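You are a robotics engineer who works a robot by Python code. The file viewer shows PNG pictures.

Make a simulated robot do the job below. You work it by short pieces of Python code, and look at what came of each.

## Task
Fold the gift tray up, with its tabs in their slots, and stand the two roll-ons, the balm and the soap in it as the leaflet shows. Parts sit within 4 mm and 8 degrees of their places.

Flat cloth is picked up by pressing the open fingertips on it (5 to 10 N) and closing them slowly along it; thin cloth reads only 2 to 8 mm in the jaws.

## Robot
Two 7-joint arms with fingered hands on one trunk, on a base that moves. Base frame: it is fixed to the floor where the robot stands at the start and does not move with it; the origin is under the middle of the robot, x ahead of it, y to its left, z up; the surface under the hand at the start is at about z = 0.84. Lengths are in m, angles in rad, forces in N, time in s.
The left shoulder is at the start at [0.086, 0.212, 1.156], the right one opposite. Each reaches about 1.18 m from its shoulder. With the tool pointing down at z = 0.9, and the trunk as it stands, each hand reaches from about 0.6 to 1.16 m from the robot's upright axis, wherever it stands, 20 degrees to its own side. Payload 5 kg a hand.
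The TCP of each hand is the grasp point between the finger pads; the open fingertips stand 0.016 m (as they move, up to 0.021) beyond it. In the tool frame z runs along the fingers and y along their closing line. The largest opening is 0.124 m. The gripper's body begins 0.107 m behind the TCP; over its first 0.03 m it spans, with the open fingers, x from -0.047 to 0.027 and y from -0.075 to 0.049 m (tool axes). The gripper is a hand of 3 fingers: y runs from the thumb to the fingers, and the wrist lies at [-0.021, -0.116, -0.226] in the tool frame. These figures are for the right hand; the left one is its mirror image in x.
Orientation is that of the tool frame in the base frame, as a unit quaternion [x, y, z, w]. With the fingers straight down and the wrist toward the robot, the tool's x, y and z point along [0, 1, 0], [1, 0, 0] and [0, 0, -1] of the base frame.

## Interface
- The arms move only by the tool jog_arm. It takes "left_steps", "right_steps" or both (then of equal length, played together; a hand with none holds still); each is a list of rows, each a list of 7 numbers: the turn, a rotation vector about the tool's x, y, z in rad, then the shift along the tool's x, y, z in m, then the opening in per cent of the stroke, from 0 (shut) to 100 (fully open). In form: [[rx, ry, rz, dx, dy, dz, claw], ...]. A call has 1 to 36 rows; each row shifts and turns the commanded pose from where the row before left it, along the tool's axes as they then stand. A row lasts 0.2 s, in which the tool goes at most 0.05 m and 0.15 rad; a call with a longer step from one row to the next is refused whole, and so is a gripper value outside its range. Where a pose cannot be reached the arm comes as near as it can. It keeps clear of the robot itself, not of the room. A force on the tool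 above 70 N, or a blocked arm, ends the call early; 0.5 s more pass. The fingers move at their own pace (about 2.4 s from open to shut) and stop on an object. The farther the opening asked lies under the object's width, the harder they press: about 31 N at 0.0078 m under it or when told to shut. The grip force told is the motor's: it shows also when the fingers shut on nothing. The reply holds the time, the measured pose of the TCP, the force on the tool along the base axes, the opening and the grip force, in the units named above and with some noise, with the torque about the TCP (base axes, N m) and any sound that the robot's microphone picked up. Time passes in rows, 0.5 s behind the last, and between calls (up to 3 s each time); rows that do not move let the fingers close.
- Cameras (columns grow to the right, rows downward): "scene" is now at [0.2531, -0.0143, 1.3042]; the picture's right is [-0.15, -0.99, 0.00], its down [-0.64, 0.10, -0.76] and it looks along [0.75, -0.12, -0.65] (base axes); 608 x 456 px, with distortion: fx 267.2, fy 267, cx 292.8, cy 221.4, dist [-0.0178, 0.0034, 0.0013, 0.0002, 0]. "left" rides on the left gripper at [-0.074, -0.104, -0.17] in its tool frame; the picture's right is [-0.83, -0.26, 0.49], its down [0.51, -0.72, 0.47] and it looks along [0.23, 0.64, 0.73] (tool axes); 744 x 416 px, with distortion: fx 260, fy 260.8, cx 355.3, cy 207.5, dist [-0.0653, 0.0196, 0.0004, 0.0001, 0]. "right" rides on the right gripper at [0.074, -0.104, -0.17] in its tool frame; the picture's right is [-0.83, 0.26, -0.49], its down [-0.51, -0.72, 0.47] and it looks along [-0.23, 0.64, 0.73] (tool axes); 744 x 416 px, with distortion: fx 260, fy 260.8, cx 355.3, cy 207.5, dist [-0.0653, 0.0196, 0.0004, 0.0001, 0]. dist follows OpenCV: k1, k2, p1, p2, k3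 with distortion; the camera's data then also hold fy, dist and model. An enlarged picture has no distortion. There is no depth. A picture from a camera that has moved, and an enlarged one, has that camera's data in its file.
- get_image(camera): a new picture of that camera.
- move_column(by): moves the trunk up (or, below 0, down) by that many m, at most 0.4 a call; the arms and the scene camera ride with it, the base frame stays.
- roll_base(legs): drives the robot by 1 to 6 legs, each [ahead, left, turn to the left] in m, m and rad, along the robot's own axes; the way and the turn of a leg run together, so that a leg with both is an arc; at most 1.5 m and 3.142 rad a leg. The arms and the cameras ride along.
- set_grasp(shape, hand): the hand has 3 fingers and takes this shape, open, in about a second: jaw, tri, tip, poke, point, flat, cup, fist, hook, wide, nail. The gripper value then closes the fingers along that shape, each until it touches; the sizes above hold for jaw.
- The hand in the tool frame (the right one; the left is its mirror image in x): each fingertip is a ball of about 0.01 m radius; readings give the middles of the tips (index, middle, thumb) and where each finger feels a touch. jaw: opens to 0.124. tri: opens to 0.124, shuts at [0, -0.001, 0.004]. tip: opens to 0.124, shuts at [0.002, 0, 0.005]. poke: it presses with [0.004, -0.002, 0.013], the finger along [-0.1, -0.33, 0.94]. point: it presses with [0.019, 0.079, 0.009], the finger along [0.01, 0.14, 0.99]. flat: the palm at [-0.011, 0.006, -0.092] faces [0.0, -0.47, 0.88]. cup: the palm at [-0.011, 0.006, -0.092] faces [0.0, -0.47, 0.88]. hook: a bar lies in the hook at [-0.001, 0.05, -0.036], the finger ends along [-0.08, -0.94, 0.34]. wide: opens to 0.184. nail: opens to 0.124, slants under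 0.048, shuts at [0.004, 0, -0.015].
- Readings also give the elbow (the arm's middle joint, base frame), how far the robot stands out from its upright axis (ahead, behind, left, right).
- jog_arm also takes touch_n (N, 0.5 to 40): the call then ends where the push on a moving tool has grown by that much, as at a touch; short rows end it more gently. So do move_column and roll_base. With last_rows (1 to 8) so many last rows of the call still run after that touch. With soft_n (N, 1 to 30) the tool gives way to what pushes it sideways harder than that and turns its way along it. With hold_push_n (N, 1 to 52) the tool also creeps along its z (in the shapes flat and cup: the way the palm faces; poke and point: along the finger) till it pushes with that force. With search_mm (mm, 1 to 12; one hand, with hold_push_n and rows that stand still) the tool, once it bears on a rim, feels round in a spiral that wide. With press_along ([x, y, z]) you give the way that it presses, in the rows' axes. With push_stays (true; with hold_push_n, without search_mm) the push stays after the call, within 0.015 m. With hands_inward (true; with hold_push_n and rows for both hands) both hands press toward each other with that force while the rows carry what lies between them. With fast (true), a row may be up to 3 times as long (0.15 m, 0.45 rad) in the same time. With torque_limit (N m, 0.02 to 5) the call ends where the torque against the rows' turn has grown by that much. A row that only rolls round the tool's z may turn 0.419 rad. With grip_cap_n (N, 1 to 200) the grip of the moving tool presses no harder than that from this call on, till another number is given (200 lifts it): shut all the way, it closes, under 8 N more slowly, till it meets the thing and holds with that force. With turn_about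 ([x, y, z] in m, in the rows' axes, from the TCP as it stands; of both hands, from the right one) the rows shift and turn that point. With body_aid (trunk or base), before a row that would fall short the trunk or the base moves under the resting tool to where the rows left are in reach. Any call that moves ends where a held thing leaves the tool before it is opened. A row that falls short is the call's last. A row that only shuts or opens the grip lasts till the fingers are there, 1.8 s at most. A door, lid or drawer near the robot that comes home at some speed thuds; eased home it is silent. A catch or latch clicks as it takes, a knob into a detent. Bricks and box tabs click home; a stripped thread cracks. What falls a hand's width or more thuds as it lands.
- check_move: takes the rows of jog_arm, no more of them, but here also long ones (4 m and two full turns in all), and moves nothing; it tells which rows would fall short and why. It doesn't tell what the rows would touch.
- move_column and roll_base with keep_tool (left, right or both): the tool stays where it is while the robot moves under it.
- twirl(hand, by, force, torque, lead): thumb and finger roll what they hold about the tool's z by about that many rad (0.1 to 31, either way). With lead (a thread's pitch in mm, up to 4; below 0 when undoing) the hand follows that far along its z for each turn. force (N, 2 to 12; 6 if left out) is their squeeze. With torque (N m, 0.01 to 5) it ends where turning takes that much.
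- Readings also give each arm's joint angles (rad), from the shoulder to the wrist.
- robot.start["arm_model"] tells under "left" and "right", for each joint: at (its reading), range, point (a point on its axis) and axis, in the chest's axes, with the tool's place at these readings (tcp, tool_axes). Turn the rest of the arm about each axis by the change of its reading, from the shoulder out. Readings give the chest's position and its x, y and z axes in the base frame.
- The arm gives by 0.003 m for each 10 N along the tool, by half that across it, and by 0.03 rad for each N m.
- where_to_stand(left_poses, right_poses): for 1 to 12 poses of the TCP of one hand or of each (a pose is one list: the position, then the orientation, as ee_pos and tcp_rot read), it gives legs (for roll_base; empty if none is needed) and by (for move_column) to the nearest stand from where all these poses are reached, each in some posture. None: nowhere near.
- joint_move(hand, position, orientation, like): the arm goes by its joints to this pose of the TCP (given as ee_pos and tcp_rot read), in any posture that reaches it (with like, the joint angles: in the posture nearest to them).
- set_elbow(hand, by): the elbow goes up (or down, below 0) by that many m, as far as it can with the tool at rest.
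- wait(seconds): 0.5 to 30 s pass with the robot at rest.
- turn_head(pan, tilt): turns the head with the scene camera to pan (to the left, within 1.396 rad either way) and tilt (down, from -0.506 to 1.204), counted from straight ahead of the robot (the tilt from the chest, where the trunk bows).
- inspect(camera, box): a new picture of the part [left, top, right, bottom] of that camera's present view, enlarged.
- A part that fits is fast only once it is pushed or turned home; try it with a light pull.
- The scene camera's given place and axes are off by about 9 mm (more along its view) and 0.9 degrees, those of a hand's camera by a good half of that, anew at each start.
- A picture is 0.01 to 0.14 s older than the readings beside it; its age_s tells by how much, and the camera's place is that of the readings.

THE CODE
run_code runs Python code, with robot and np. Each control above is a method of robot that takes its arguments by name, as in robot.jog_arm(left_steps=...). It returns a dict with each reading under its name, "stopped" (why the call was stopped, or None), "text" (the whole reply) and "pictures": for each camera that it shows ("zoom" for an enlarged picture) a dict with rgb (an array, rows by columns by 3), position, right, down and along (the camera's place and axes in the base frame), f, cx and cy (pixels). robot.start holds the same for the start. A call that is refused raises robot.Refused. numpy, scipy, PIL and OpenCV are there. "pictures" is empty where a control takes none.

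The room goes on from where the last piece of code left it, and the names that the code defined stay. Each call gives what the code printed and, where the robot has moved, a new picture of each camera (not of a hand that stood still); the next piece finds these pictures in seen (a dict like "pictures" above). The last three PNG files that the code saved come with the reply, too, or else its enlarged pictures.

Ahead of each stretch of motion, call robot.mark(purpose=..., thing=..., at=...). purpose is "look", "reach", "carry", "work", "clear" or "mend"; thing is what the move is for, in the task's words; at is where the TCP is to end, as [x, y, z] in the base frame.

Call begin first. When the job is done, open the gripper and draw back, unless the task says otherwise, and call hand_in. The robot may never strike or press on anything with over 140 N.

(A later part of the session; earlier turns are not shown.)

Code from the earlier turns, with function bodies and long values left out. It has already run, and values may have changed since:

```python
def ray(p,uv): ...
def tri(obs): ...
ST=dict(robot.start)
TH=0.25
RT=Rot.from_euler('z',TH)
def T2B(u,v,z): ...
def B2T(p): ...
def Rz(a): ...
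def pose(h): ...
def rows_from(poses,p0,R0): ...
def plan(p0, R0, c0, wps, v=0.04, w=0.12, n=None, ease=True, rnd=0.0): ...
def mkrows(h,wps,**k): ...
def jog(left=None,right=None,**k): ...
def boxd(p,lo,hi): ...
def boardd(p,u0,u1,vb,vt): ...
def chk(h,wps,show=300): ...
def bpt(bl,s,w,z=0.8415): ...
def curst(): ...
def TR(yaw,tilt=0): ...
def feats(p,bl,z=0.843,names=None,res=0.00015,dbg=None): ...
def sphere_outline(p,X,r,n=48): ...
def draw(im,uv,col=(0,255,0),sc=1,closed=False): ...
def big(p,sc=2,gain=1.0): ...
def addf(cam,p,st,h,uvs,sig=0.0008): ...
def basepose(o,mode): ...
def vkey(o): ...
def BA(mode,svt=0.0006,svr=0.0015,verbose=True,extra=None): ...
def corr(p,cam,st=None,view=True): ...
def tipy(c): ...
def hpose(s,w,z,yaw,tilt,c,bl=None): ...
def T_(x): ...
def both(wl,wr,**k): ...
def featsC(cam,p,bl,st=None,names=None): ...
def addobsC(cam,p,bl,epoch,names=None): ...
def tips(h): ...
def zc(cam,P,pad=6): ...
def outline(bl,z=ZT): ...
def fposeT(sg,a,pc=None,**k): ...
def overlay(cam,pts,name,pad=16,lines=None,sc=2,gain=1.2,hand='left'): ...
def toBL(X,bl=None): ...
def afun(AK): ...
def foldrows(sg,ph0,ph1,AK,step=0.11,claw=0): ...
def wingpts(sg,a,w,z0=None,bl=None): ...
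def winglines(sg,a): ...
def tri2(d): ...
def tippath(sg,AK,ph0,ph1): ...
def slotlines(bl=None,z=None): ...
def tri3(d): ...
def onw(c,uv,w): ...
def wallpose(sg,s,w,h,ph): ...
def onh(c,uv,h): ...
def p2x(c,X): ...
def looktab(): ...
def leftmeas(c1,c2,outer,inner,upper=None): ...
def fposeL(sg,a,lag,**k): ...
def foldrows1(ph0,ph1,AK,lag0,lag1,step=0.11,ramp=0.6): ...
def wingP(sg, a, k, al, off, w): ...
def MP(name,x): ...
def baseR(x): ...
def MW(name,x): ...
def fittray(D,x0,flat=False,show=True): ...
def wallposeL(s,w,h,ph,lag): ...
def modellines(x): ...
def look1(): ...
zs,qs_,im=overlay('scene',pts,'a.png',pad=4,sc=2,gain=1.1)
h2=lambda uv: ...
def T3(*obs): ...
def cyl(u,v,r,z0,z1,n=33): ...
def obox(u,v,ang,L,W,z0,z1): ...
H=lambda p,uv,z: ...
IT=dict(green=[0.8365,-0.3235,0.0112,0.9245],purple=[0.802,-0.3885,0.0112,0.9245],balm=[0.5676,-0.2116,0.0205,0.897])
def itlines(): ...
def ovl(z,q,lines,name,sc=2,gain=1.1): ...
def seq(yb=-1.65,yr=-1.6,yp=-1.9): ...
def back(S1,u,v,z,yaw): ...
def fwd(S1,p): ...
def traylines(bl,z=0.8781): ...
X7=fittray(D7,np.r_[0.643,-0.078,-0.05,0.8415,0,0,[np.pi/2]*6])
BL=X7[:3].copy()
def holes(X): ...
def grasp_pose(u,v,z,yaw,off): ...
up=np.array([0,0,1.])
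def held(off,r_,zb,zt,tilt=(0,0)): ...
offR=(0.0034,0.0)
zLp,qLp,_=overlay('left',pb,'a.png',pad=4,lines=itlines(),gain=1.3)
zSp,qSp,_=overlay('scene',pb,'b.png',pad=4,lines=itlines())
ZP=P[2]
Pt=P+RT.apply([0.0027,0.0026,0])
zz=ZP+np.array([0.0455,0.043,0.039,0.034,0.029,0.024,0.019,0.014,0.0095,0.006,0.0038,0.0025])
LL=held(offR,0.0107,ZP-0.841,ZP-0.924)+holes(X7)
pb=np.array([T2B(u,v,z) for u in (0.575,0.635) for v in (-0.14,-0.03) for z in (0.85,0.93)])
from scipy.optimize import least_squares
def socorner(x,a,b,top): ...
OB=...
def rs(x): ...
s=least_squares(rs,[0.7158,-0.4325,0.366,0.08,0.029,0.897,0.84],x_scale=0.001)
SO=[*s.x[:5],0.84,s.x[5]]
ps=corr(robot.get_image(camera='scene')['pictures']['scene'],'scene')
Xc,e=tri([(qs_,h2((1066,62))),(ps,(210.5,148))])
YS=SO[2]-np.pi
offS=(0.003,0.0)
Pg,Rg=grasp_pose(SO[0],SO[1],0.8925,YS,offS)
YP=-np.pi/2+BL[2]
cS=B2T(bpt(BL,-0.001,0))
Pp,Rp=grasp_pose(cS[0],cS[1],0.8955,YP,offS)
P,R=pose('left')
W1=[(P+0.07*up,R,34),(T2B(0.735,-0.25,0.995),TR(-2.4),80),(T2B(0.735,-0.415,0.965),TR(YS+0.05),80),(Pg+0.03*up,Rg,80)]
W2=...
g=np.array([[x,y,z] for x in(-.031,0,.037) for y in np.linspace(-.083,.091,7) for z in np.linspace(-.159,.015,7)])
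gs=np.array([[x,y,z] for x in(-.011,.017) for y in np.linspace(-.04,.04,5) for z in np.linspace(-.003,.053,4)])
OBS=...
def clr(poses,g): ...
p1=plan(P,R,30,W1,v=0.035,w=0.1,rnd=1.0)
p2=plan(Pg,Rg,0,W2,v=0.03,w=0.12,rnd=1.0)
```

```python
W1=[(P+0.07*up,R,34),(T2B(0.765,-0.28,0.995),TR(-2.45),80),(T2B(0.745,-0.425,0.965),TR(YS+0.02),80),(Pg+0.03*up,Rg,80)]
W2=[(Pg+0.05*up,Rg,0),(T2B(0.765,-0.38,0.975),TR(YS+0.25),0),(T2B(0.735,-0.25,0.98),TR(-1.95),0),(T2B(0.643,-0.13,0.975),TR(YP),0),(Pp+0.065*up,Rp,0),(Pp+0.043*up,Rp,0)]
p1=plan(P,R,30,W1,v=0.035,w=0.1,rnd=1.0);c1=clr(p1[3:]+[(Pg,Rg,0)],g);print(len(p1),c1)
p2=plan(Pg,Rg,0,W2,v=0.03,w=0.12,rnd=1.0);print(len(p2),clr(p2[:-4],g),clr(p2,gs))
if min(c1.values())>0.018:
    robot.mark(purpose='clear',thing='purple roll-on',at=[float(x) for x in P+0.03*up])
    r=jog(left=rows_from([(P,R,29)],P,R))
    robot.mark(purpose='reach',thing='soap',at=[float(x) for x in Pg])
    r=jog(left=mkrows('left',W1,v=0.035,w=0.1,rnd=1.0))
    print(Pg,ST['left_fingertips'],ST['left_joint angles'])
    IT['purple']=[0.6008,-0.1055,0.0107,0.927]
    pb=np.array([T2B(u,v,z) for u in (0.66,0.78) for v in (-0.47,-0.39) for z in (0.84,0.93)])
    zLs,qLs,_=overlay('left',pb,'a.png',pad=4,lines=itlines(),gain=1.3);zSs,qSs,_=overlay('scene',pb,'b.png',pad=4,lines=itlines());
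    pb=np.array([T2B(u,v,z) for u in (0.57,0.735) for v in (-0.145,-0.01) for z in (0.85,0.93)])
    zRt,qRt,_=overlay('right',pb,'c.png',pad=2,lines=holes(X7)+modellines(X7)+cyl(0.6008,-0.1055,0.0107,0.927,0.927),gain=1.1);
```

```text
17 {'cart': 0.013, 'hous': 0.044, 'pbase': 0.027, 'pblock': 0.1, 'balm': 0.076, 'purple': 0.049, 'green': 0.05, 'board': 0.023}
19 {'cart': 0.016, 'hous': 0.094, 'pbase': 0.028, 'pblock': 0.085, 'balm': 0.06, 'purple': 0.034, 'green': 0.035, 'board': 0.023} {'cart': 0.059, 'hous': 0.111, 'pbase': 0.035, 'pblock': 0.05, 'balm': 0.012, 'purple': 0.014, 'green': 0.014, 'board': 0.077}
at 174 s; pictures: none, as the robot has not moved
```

```python
W1=[(P+0.07*up,R,34),(T2B(0.775,-0.29,1.0),TR(-2.45),80),(T2B(0.745,-0.428,0.975),TR(YS+0.02),80),(Pg+0.03*up,Rg,80)]
W2=[(Pg+0.055*up,Rg,0),(T2B(0.77,-0.385,0.982),TR(YS+0.25),0),(T2B(0.735,-0.25,0.985),TR(-1.95),0),(T2B(0.643,-0.13,0.975),TR(YP),0),(Pp+0.065*up,Rp,0),(Pp+0.043*up,Rp,0)]
p1=plan(P,R,30,W1,v=0.035,w=0.1,rnd=1.0);c1=clr(p1[3:]+[(Pg,Rg,0)],g);print(len(p1),c1)
p2=plan(Pg,Rg,0,W2,v=0.03,w=0.12,rnd=1.0);print(len(p2),clr(p2[:-4],g),clr(p2,gs))
if min(c1.values())>0.016:
    robot.mark(purpose='clear',thing='purple roll-on',at=[float(x) for x in P+0.03*up])
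    r=jog(left=rows_from([(P,R,29)],P,R))
    robot.mark(purpose='reach',thing='soap',at=[float(x) for x in Pg])
    r=jog(left=mkrows('left',W1,v=0.035,w=0.1,rnd=1.0))
    print(Pg,ST['left_fingertips'],ST['left_joint angles'])
    IT['purple']=[0.6008,-0.1055,0.0107,0.927]
    pb=np.array([T2B(u,v,z) for u in (0.66,0.78) for v in (-0.47,-0.39) for z in (0.84,0.93)])
    zLs,qLs,_=overlay('left',pb,'a.png',pad=4,lines=itlines(),gain=1.3);zSs,qSs,_=overlay('scene',pb,'b.png',pad=4,lines=itlines());
    pb=np.array([T2B(u,v,z) for u in (0.57,0.735) for v in (-0.145,-0.01) for z in (0.85,0.93)])
    zRt,qRt,_=overlay('right',pb,'c.png',pad=2,lines=holes(X7)+modellines(X7)+cyl(0.6008,-0.1055,0.0107,0.927,0.927),gain=1.1);
```

```text
18 {'cart': 0.021, 'hous': 0.043, 'pbase': 0.027, 'pblock': 0.1, 'balm': 0.076, 'purple': 0.049, 'green': 0.05, 'board': 0.023}
19 {'cart': 0.018, 'hous': 0.095, 'pbase': 0.028, 'pblock': 0.085, 'balm': 0.06, 'purple': 0.035, 'green': 0.035, 'board': 0.023} {'cart': 0.06, 'hous': 0.111, 'pbase': 0.043, 'pblock': 0.052, 'balm': 0.012, 'purple': 0.014, 'green': 0.014, 'board': 0.077}
t 175.4 stopped: None
  left [ 0.7954 -0.1228  0.921 ] q [ 0.991 -0.137 -0.004  0.003] F [-0.5, -0.3, -0.3] T [-0.01, 0.01, -0.04] open 0.0352 grip 0.1
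  * left_mean force : [-0.2, 0.05, 0.47]
  * right_mean force : [0.07, 0.12, 0.01]
  * left joints allow a turn about the tool's z of : [3.84, -1.047]
t 179.4 stopped: None
  left [ 0.9906 -0.4108  0.9219] q [ 0.889 -0.459  0.001 -0.004] F [0.0, 0.1, -0.3] T [-0.02, -0.03, 0.01] open 0.0978 grip 0.0
  * left joints allow a turn about the tool's z of : [0.349, -3.142]
[ 0.991  -0.4118  0.8925] [[-0.009, 0.059, 0.0053], [0.0144, 0.0589, 0.0059], [0.0003, -0.0612, 0.003]] [1.504, 0.068, -1.021, 0.815, 1.468, -1.288, -1.047]
at 179 s; pictures: scene, left, a.png, b.png, c.png
```

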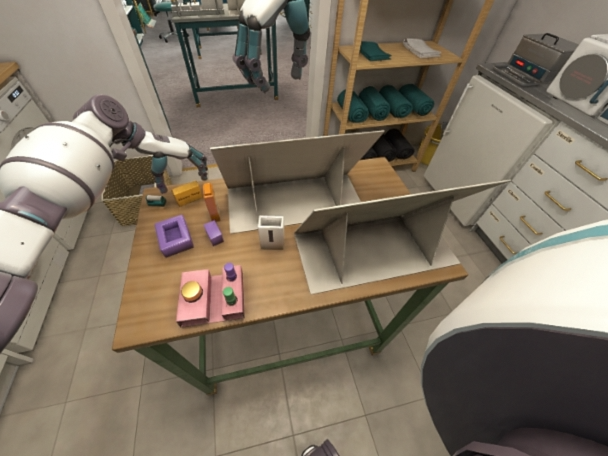

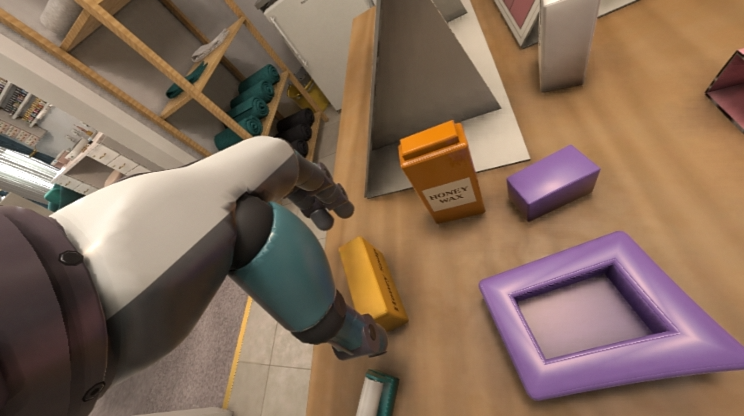

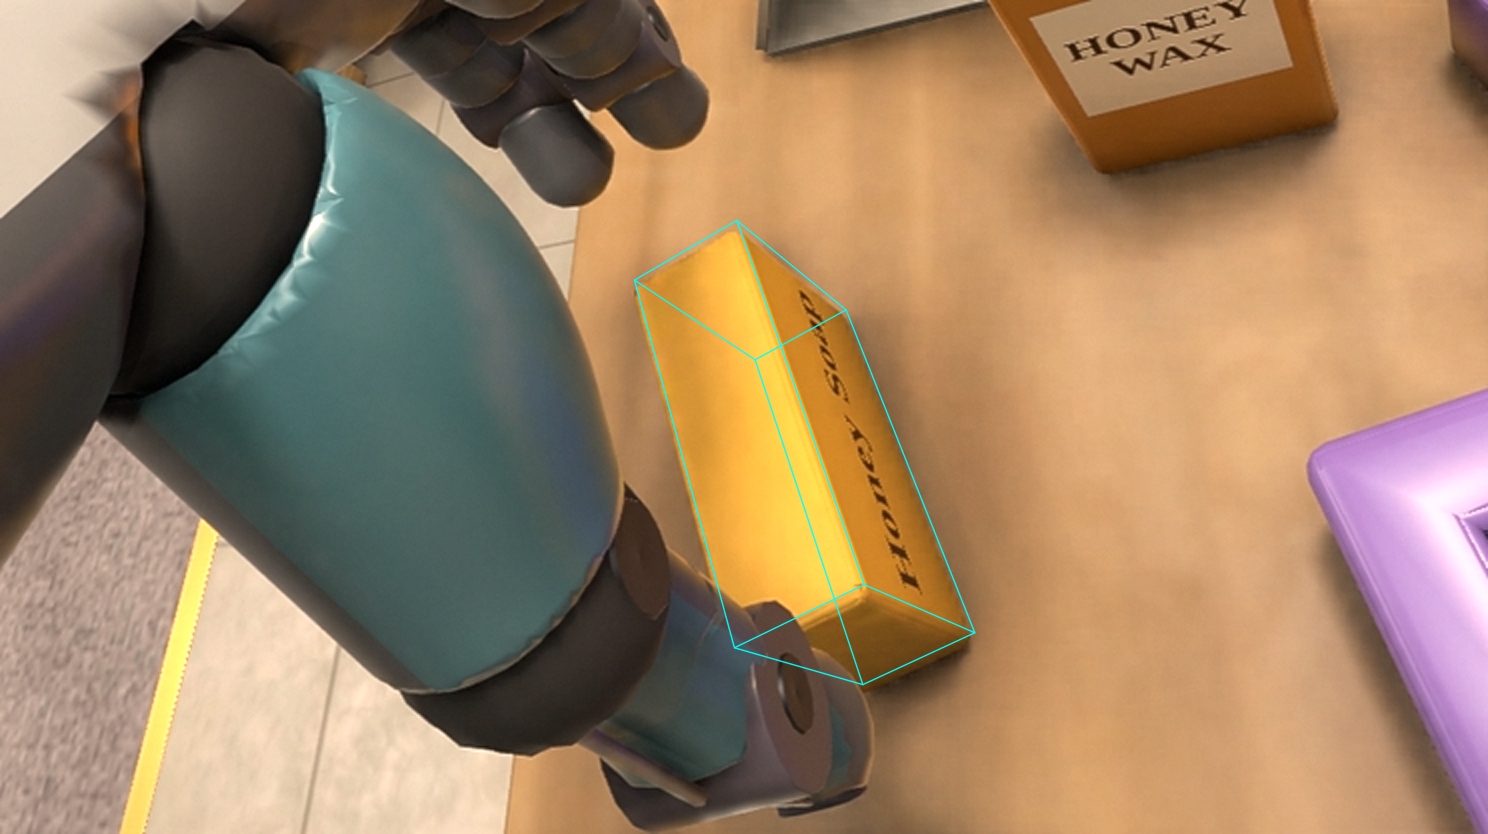

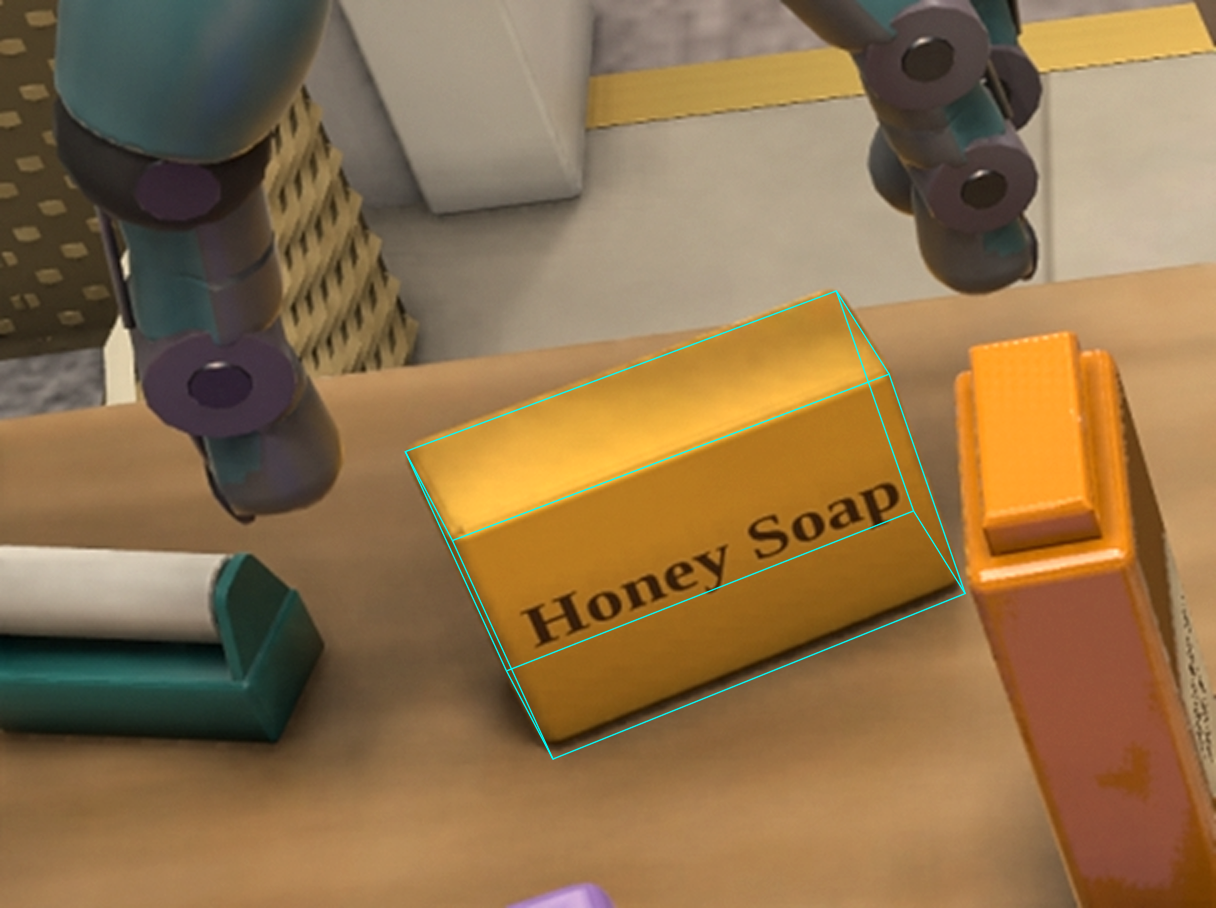

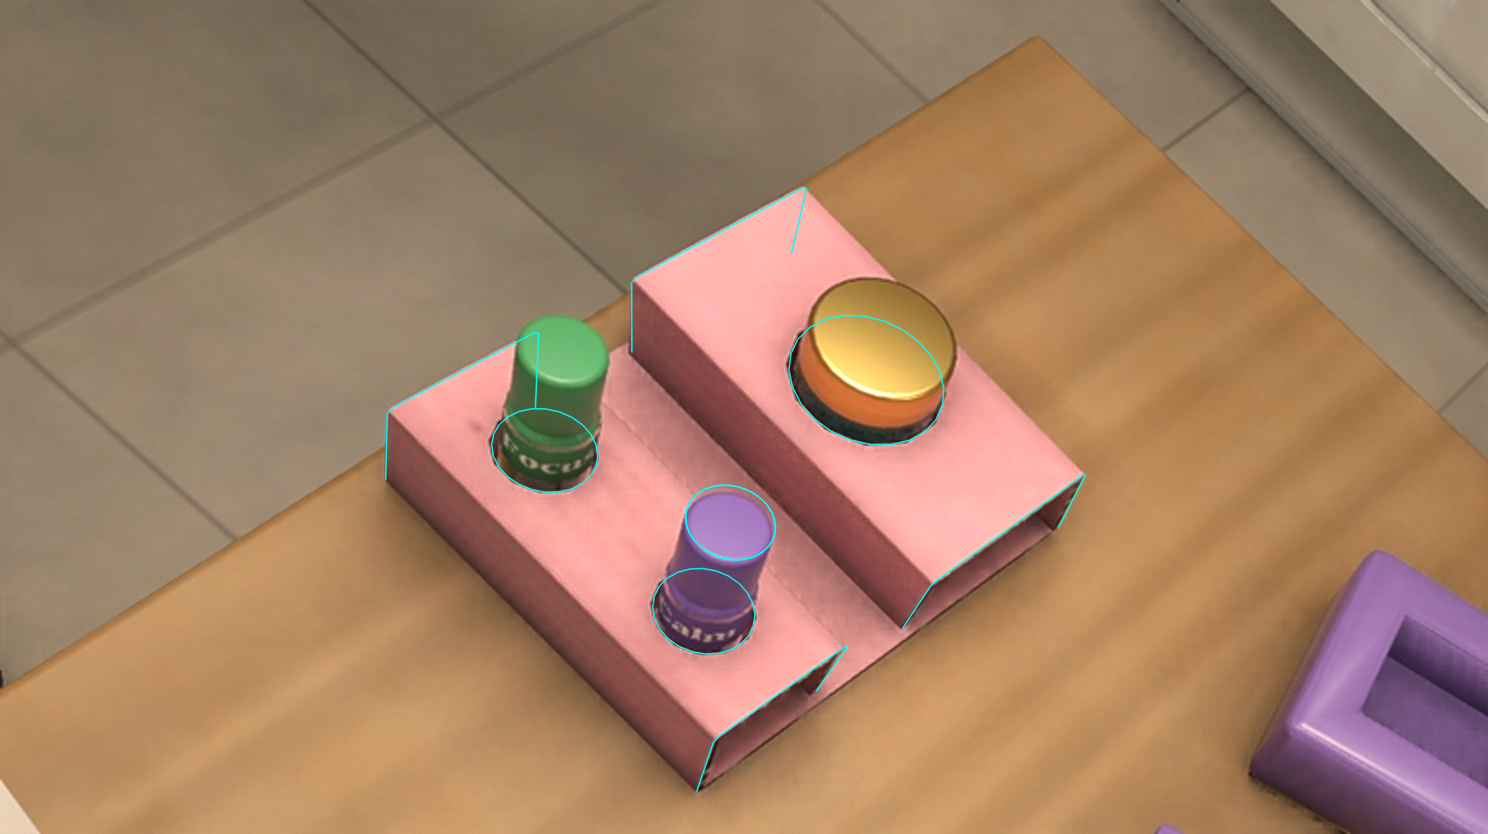

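```python
SO[0]+=0.0010;SO[1]+=0.0002
Pg,Rg=grasp_pose(SO[0],SO[1],0.8922,YS,(0.0034,0.0))
robot.mark(purpose='reach',thing='soap',at=[float(x) for x in Pg])
r=jog(left=mkrows('left',[(Pg,Rg,76)],v=0.008,n=6),touch_n=2.5)
print(Pg,ST['left_fingertips'])
def soapheld(off,zt,zb,yaw=0,L=0.0785,W=0.0265):
    P,R=pose('left');c=[(1,1),(1,-1),(-1,-1),(-1,1),(1,1)]
    f=lambda a,b,z:P+R.apply(np.array([off[0],off[1],z])+Rz(yaw).apply([a*W/2,b*L/2,0]))
    return [np.array([f(a,b,z) for a,b in c]) for z in(zt,zb)]+[np.array([f(a,b,zt),f(a,b,zb)]) for a,b in c[:4]]
pb=np.array([T2B(u,v,z) for u in (0.66,0.78) for v in (-0.47,-0.39) for z in (0.84,0.91)])
ZS=pose('left')[0][2]
zq,qq,_=overlay('left',pb,'a.png',pad=4,lines=soapheld((0.0034,0),ZS-0.8953,ZS-0.841),gain=1.3);
```

```text
t 181.3 stopped: None
  left [ 0.9909 -0.4112  0.8913] q [ 0.889 -0.459  0.     0.003] F [-0.2, -0.3, -0.5] T [0.0, -0.02, -0.02] open 0.0941 grip 0.0
  * left joints allow a turn about the tool's z of : [0.349, -2.967]
[ 0.9917 -0.411   0.8922] [[-0.0076, 0.0563, 0.0049], [0.0146, 0.0567, 0.0049], [-0.0002, -0.0582, 0.0025]]
at 181 s; pictures: scene, left, a.png
```

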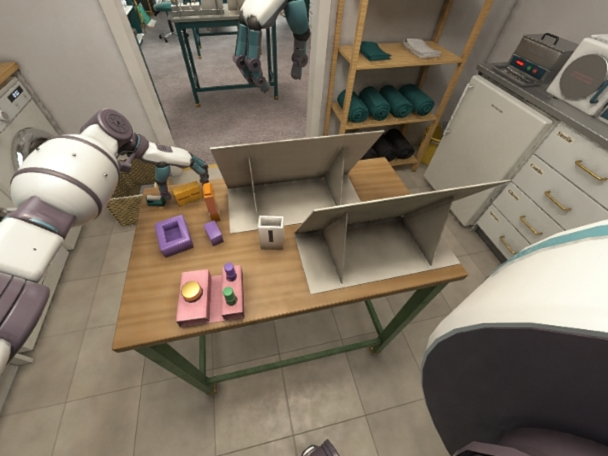

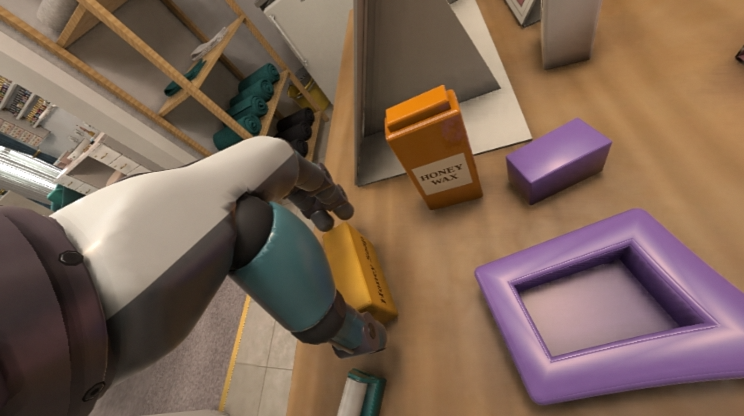

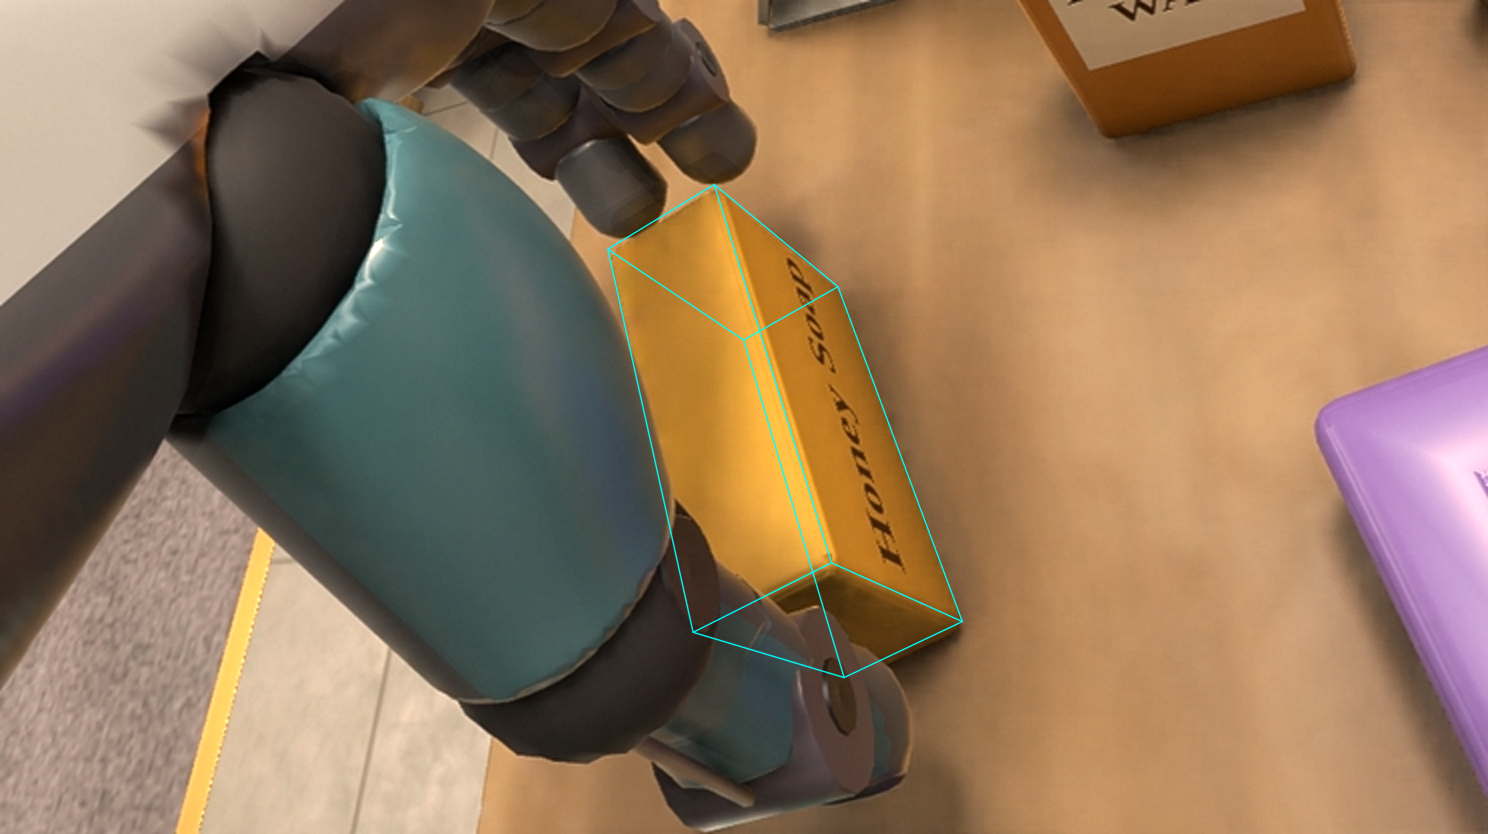

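```python
P,R=pose('left')
Pc=P+0.001*up
r=jog(left=rows_from([(Pc,R,70),(Pc,R,0),(Pc,R,0)],P,R),grip_cap_n=16)
print(ST['left_fingertips'])
ZS=pose('left')[0][2]
zq,qq,_=overlay('left',pb,'a.png',pad=4,lines=soapheld((0.0034,0),ZS-0.8953,ZS-0.841),gain=1.3);
overlay('scene',pb,'b.png',pad=4,lines=soapheld((0.0034,0),ZS-0.8953,ZS-0.841),gain=1.2);
```

```text
t 183.1 stopped: None
  left [ 0.9913 -0.4103  0.8922] q [ 0.889 -0.458  0.     0.003] F [0.9, -0.4, 0.2] T [-0.02, 0.04, -0.01] open 0.0752 grip 16.3
  * left_mean force : [0.0, -0.18, 0.41]
  * left_touch : [[-0.0079, 0.0397, 0.0055], [0.0153, 0.0403, 0.0049], [0.0003, -0.04, 0.0044]]
  * right_mean force : [0.1, -0.03, 0.38]
  * left joints allow a turn about the tool's z of : [0.349, -2.967]
[[-0.0072, 0.0468, 0.0051], [0.0148, 0.0472, 0.005], [0.0002, -0.0476, 0.0038]]
at 183 s; pictures: scene, left, a.png, b.png
```

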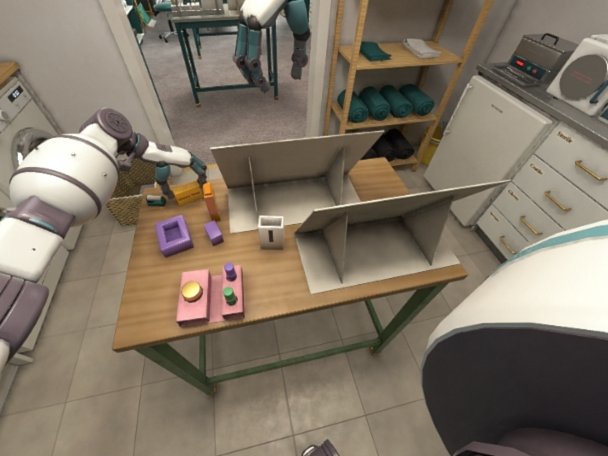

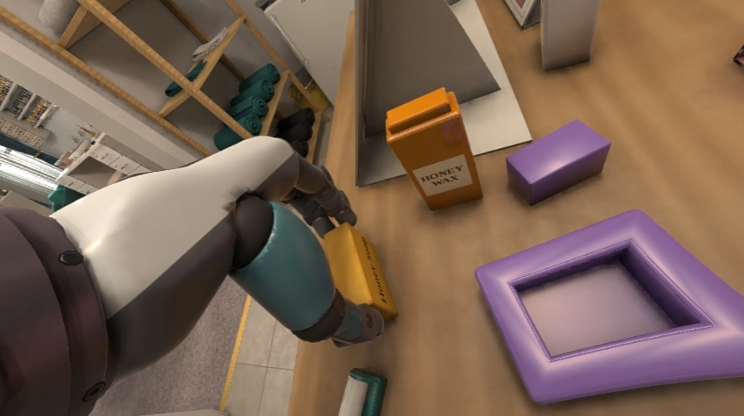

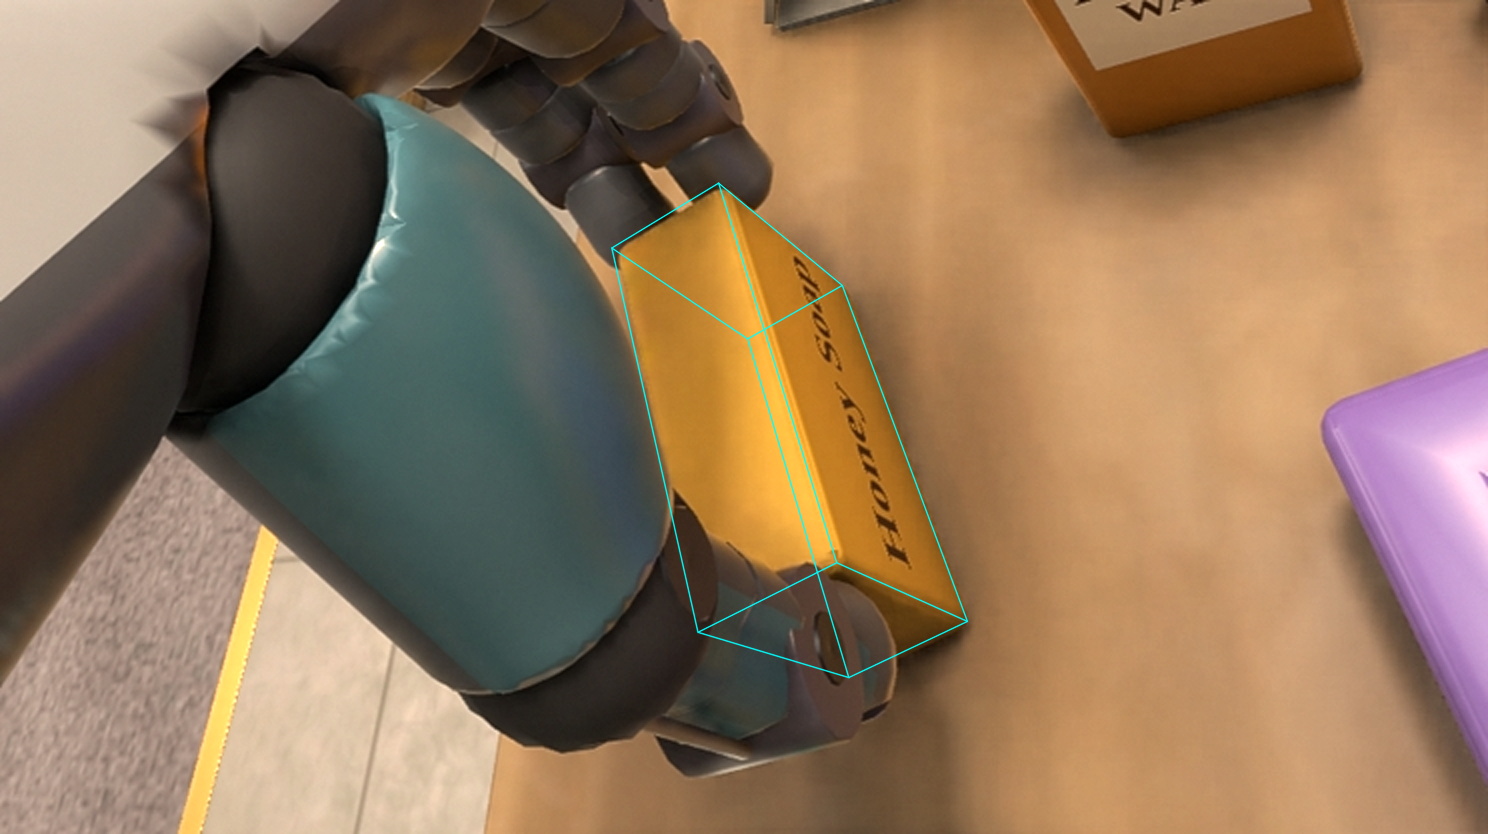

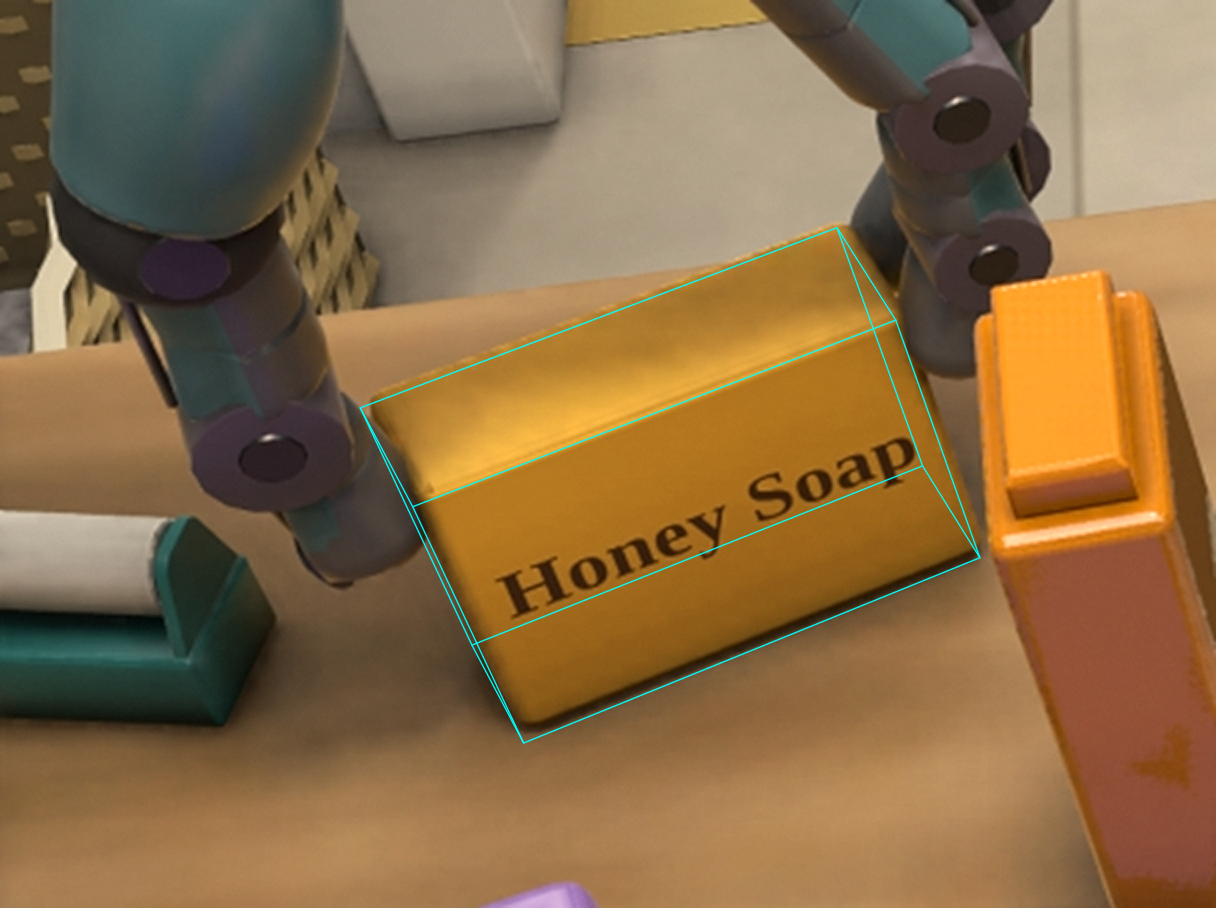

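```python
P,R=pose('left');offS=(0.0034,0.0)
cS=B2T(bpt(BL,-0.0012,0));Pp,Rp=grasp_pose(cS[0],cS[1],ZS+0.003,YP,offS)
W2=[(P+0.055*up,R,0),(T2B(0.77,-0.385,0.982),TR(YS+0.25),0),(T2B(0.735,-0.25,0.985),TR(-1.95),0),(T2B(0.640,-0.125,0.975),TR(YP),0),(Pp+0.066*up,Rp,0),(Pp+0.043*up,Rp,0)]
robot.mark(purpose='carry',thing='soap',at=[float(x) for x in Pp])
rows=mkrows('left',W2,v=0.028,w=0.11,rnd=1.0);print(len(rows))
r=jog(left=rows)
print(Pp,ST['left_fingertips'])
LS=soapheld(offS,ZS-0.8953,ZS-0.841)
def tobl(p,bl=None):
    bl=BL if bl is None else bl
    t=B2T(p);d=Rz(-bl[2]).apply([t[0]-bl[0],t[1]-bl[1],0]);return np.round([d[0],d[1],t[2]],4)
print([tobl(p) for p in LS[1][:4]])
LL=LS+modellines(X7)+traylines(BL)[:0]
pb=np.array([T2B(u,v,z) for u in (0.615,0.675) for v in (-0.14,-0.015) for z in (0.85,0.945)])
zRa,qRa,_=overlay('right',pb,'a.png',pad=3,lines=LL,gain=1.2);zLa,qLa,_=overlay('left',pb,'b.png',pad=3,lines=LL,gain=1.3);zSa,qSa,_=overlay('scene',pb,'c.png',pad=3,lines=LL);
```

```text
21
t 187.7 stopped: None
  left [ 0.831  -0.0902  0.9373] q [ 0.996  0.092  0.    -0.003] F [0.2, 0.3, -0.9] T [-0.01, -0.01, 0.01] open 0.0747 grip 16.0
  * left_touch : [[-0.0088, 0.0387, 0.0053], [0.0151, 0.0392, 0.0047], [0.0006, -0.0417, 0.0041]]
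  * left joints allow a turn about the tool's z of : [4.363, -0.524]
[ 0.8296 -0.0883  0.8952] [[-0.0083, 0.0468, 0.0049], [0.0148, 0.0472, 0.005], [-0.0005, -0.0489, 0.0038]]
[array([ 0.0128, -0.0412,  0.8859]), array([0.0133, 0.0373, 0.8863]), array([-0.0132,  0.0375,  0.8863]), array([-0.0137, -0.041 ,  0.8859])]
at 188 s; pictures: scene, left, a.png, b.png, c.png
```

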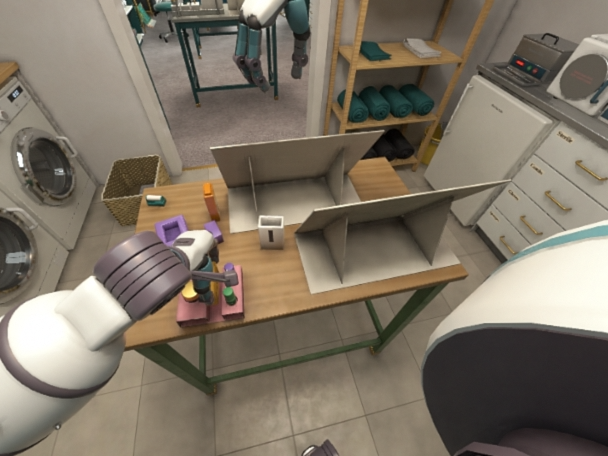

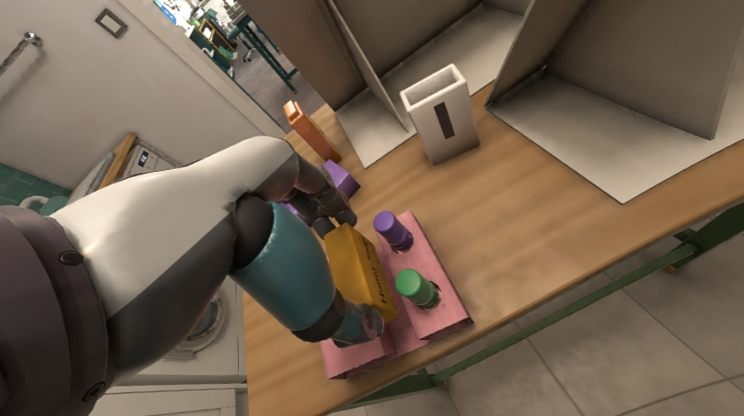

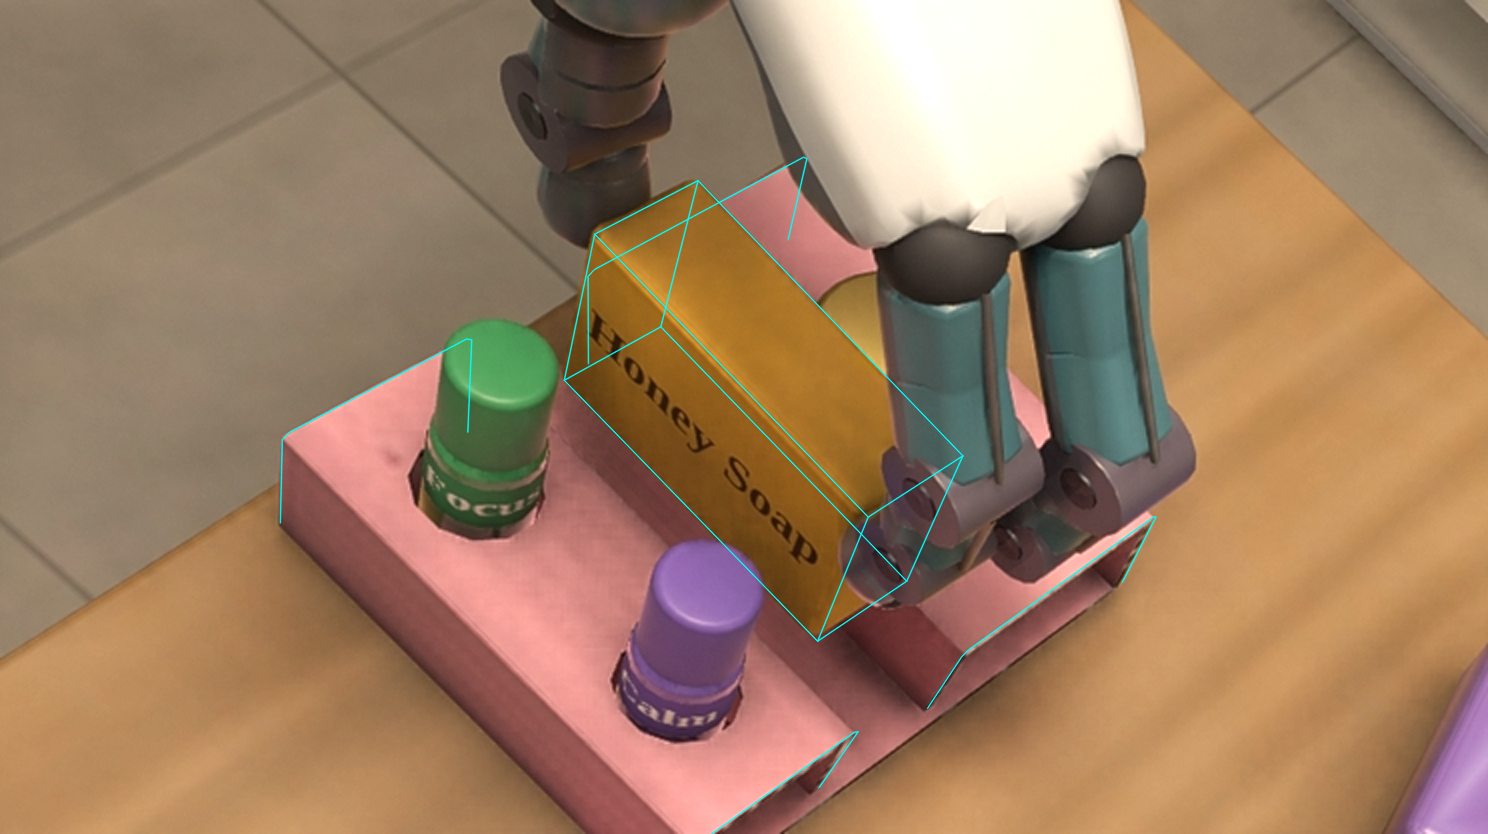

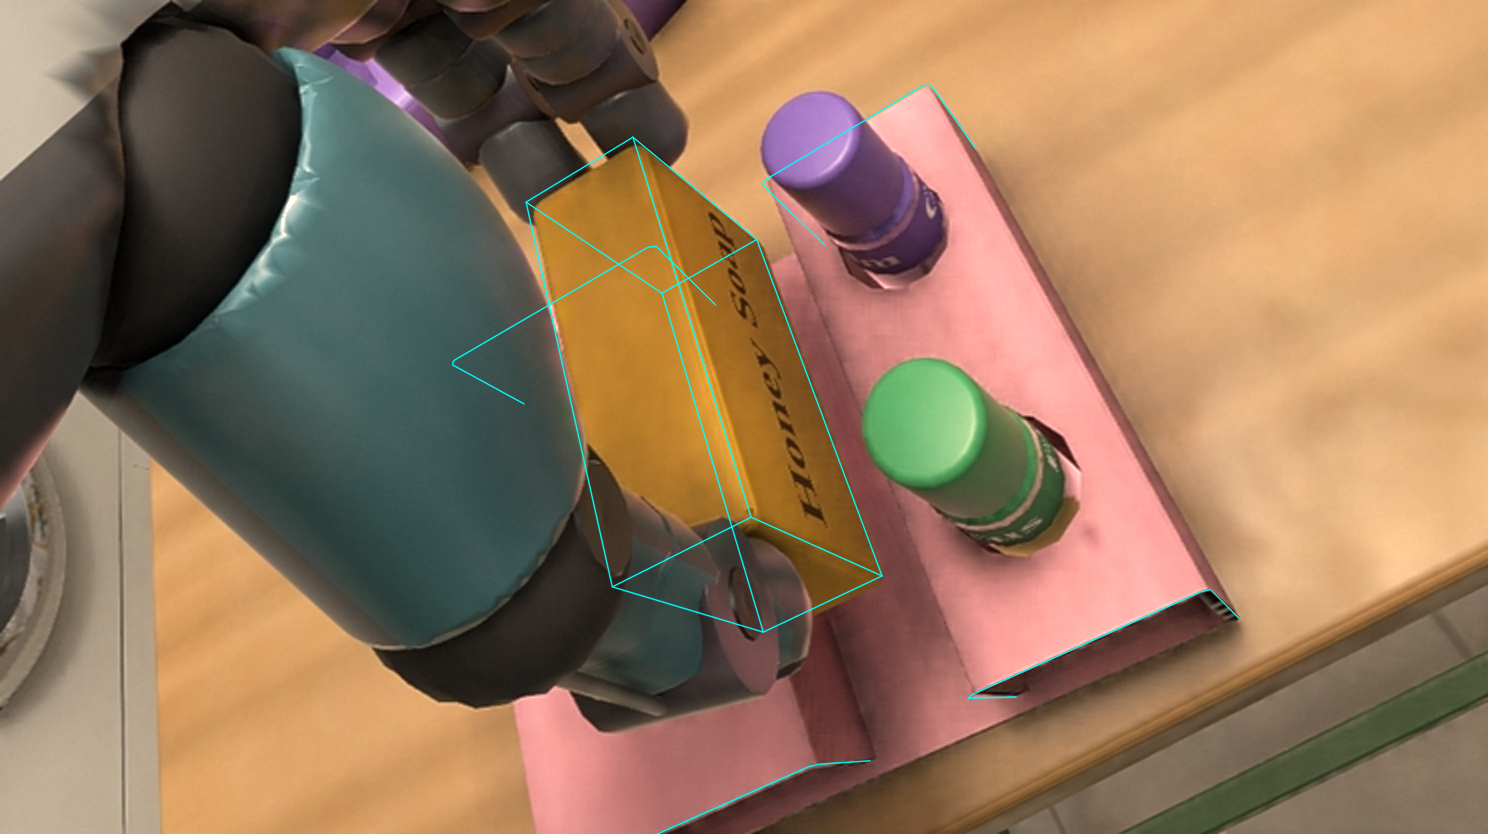

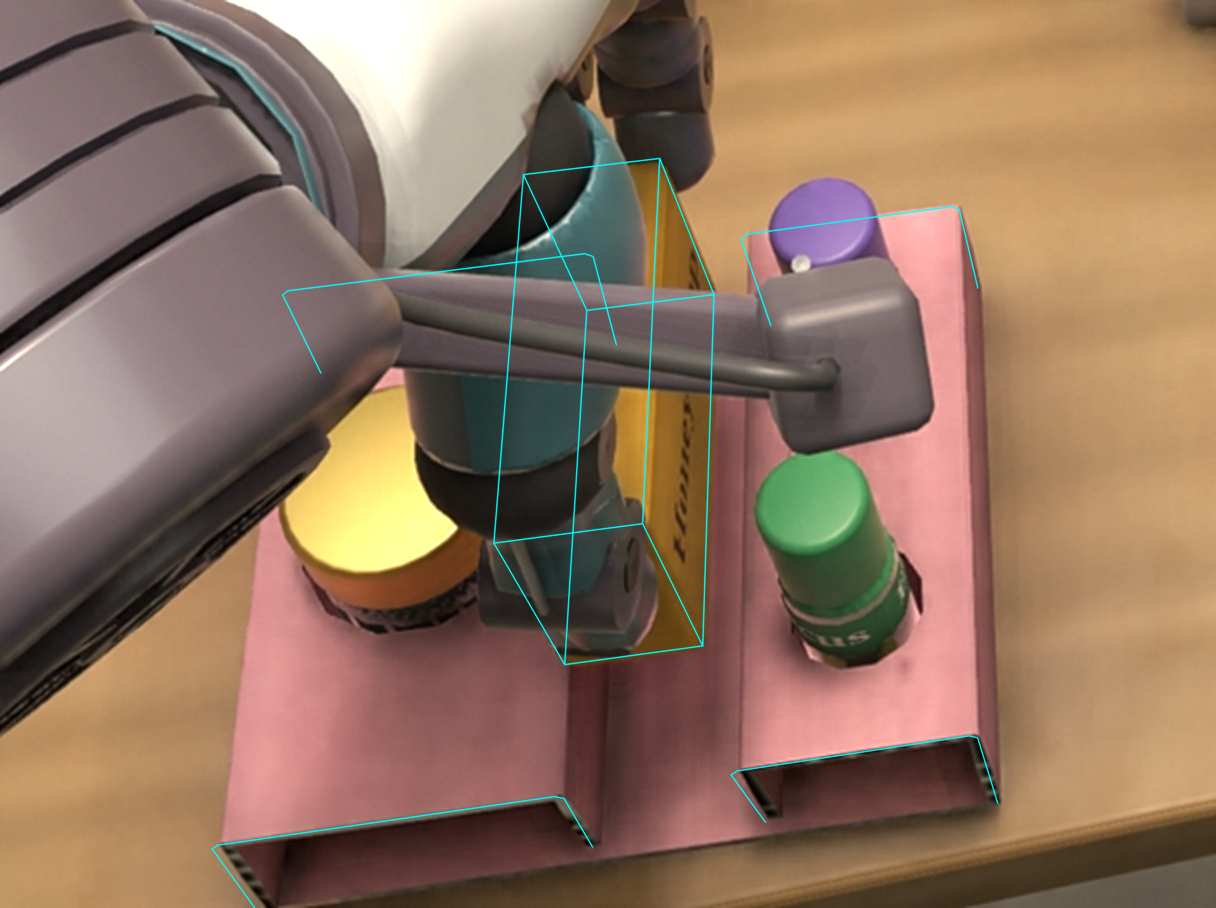

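```python
P,R=pose('left')
Pt=P+Rz(TH+BL[2]).apply([-0.0010,0.0015,0]);Pt[2]=ZS+0.003
robot.mark(purpose='carry',thing='soap',at=[float(x) for x in Pt])
zz=ZS+np.array([0.043,0.0395,0.035,0.030,0.025,0.020,0.015,0.010,0.0065,0.004,0.0022])
r=jog(left=rows_from([(np.r_[Pt[:2],z_],R,0) for z_ in zz],P,R),touch_n=2.5)
print(ST['left_fingertips'])
LS=soapheld((0.0034,-0.0007),ZS-0.8953,ZS-0.841)
print([tobl(p) for p in LS[1][:4]])
LL=LS+modellines(X7)
pb=np.array([T2B(u,v,z) for u in (0.60,0.69) for v in (-0.14,-0.015) for z in (0.85,0.91)])
zRa,qRa,_=overlay('right',pb,'a.png',pad=3,lines=LL,gain=1.2);zLa,qLa,_=overlay('left',pb,'b.png',pad=3,lines=LL,gain=1.3);zSa,qSa,_=overlay('scene',pb,'c.png',pad=3,lines=LL);
```

```text
t 190.4 stopped: None
  left [ 0.829  -0.0874  0.8969] q [ 0.996  0.092  0.    -0.003] F [0.1, -0.2, -0.3] T [0.02, 0.01, 0.01] open 0.0747 grip 16.0
  * left_touch : [[-0.0093, 0.0386, 0.0052], [0.0152, 0.0386, 0.0052], [0.0001, -0.0411, 0.0035]]
  * left joints allow a turn about the tool's z of : [4.363, -0.698]
[[-0.0083, 0.0468, 0.0049], [0.0148, 0.0472, 0.005], [-0.0005, -0.0489, 0.0038]]
[array([ 0.0114, -0.0374,  0.8455]), array([0.0118, 0.0411, 0.8459]), array([-0.0147,  0.0413,  0.8459]), array([-0.0151, -0.0372,  0.8455])]
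at 190 s; pictures: scene, left, a.png, b.png, c.png
```

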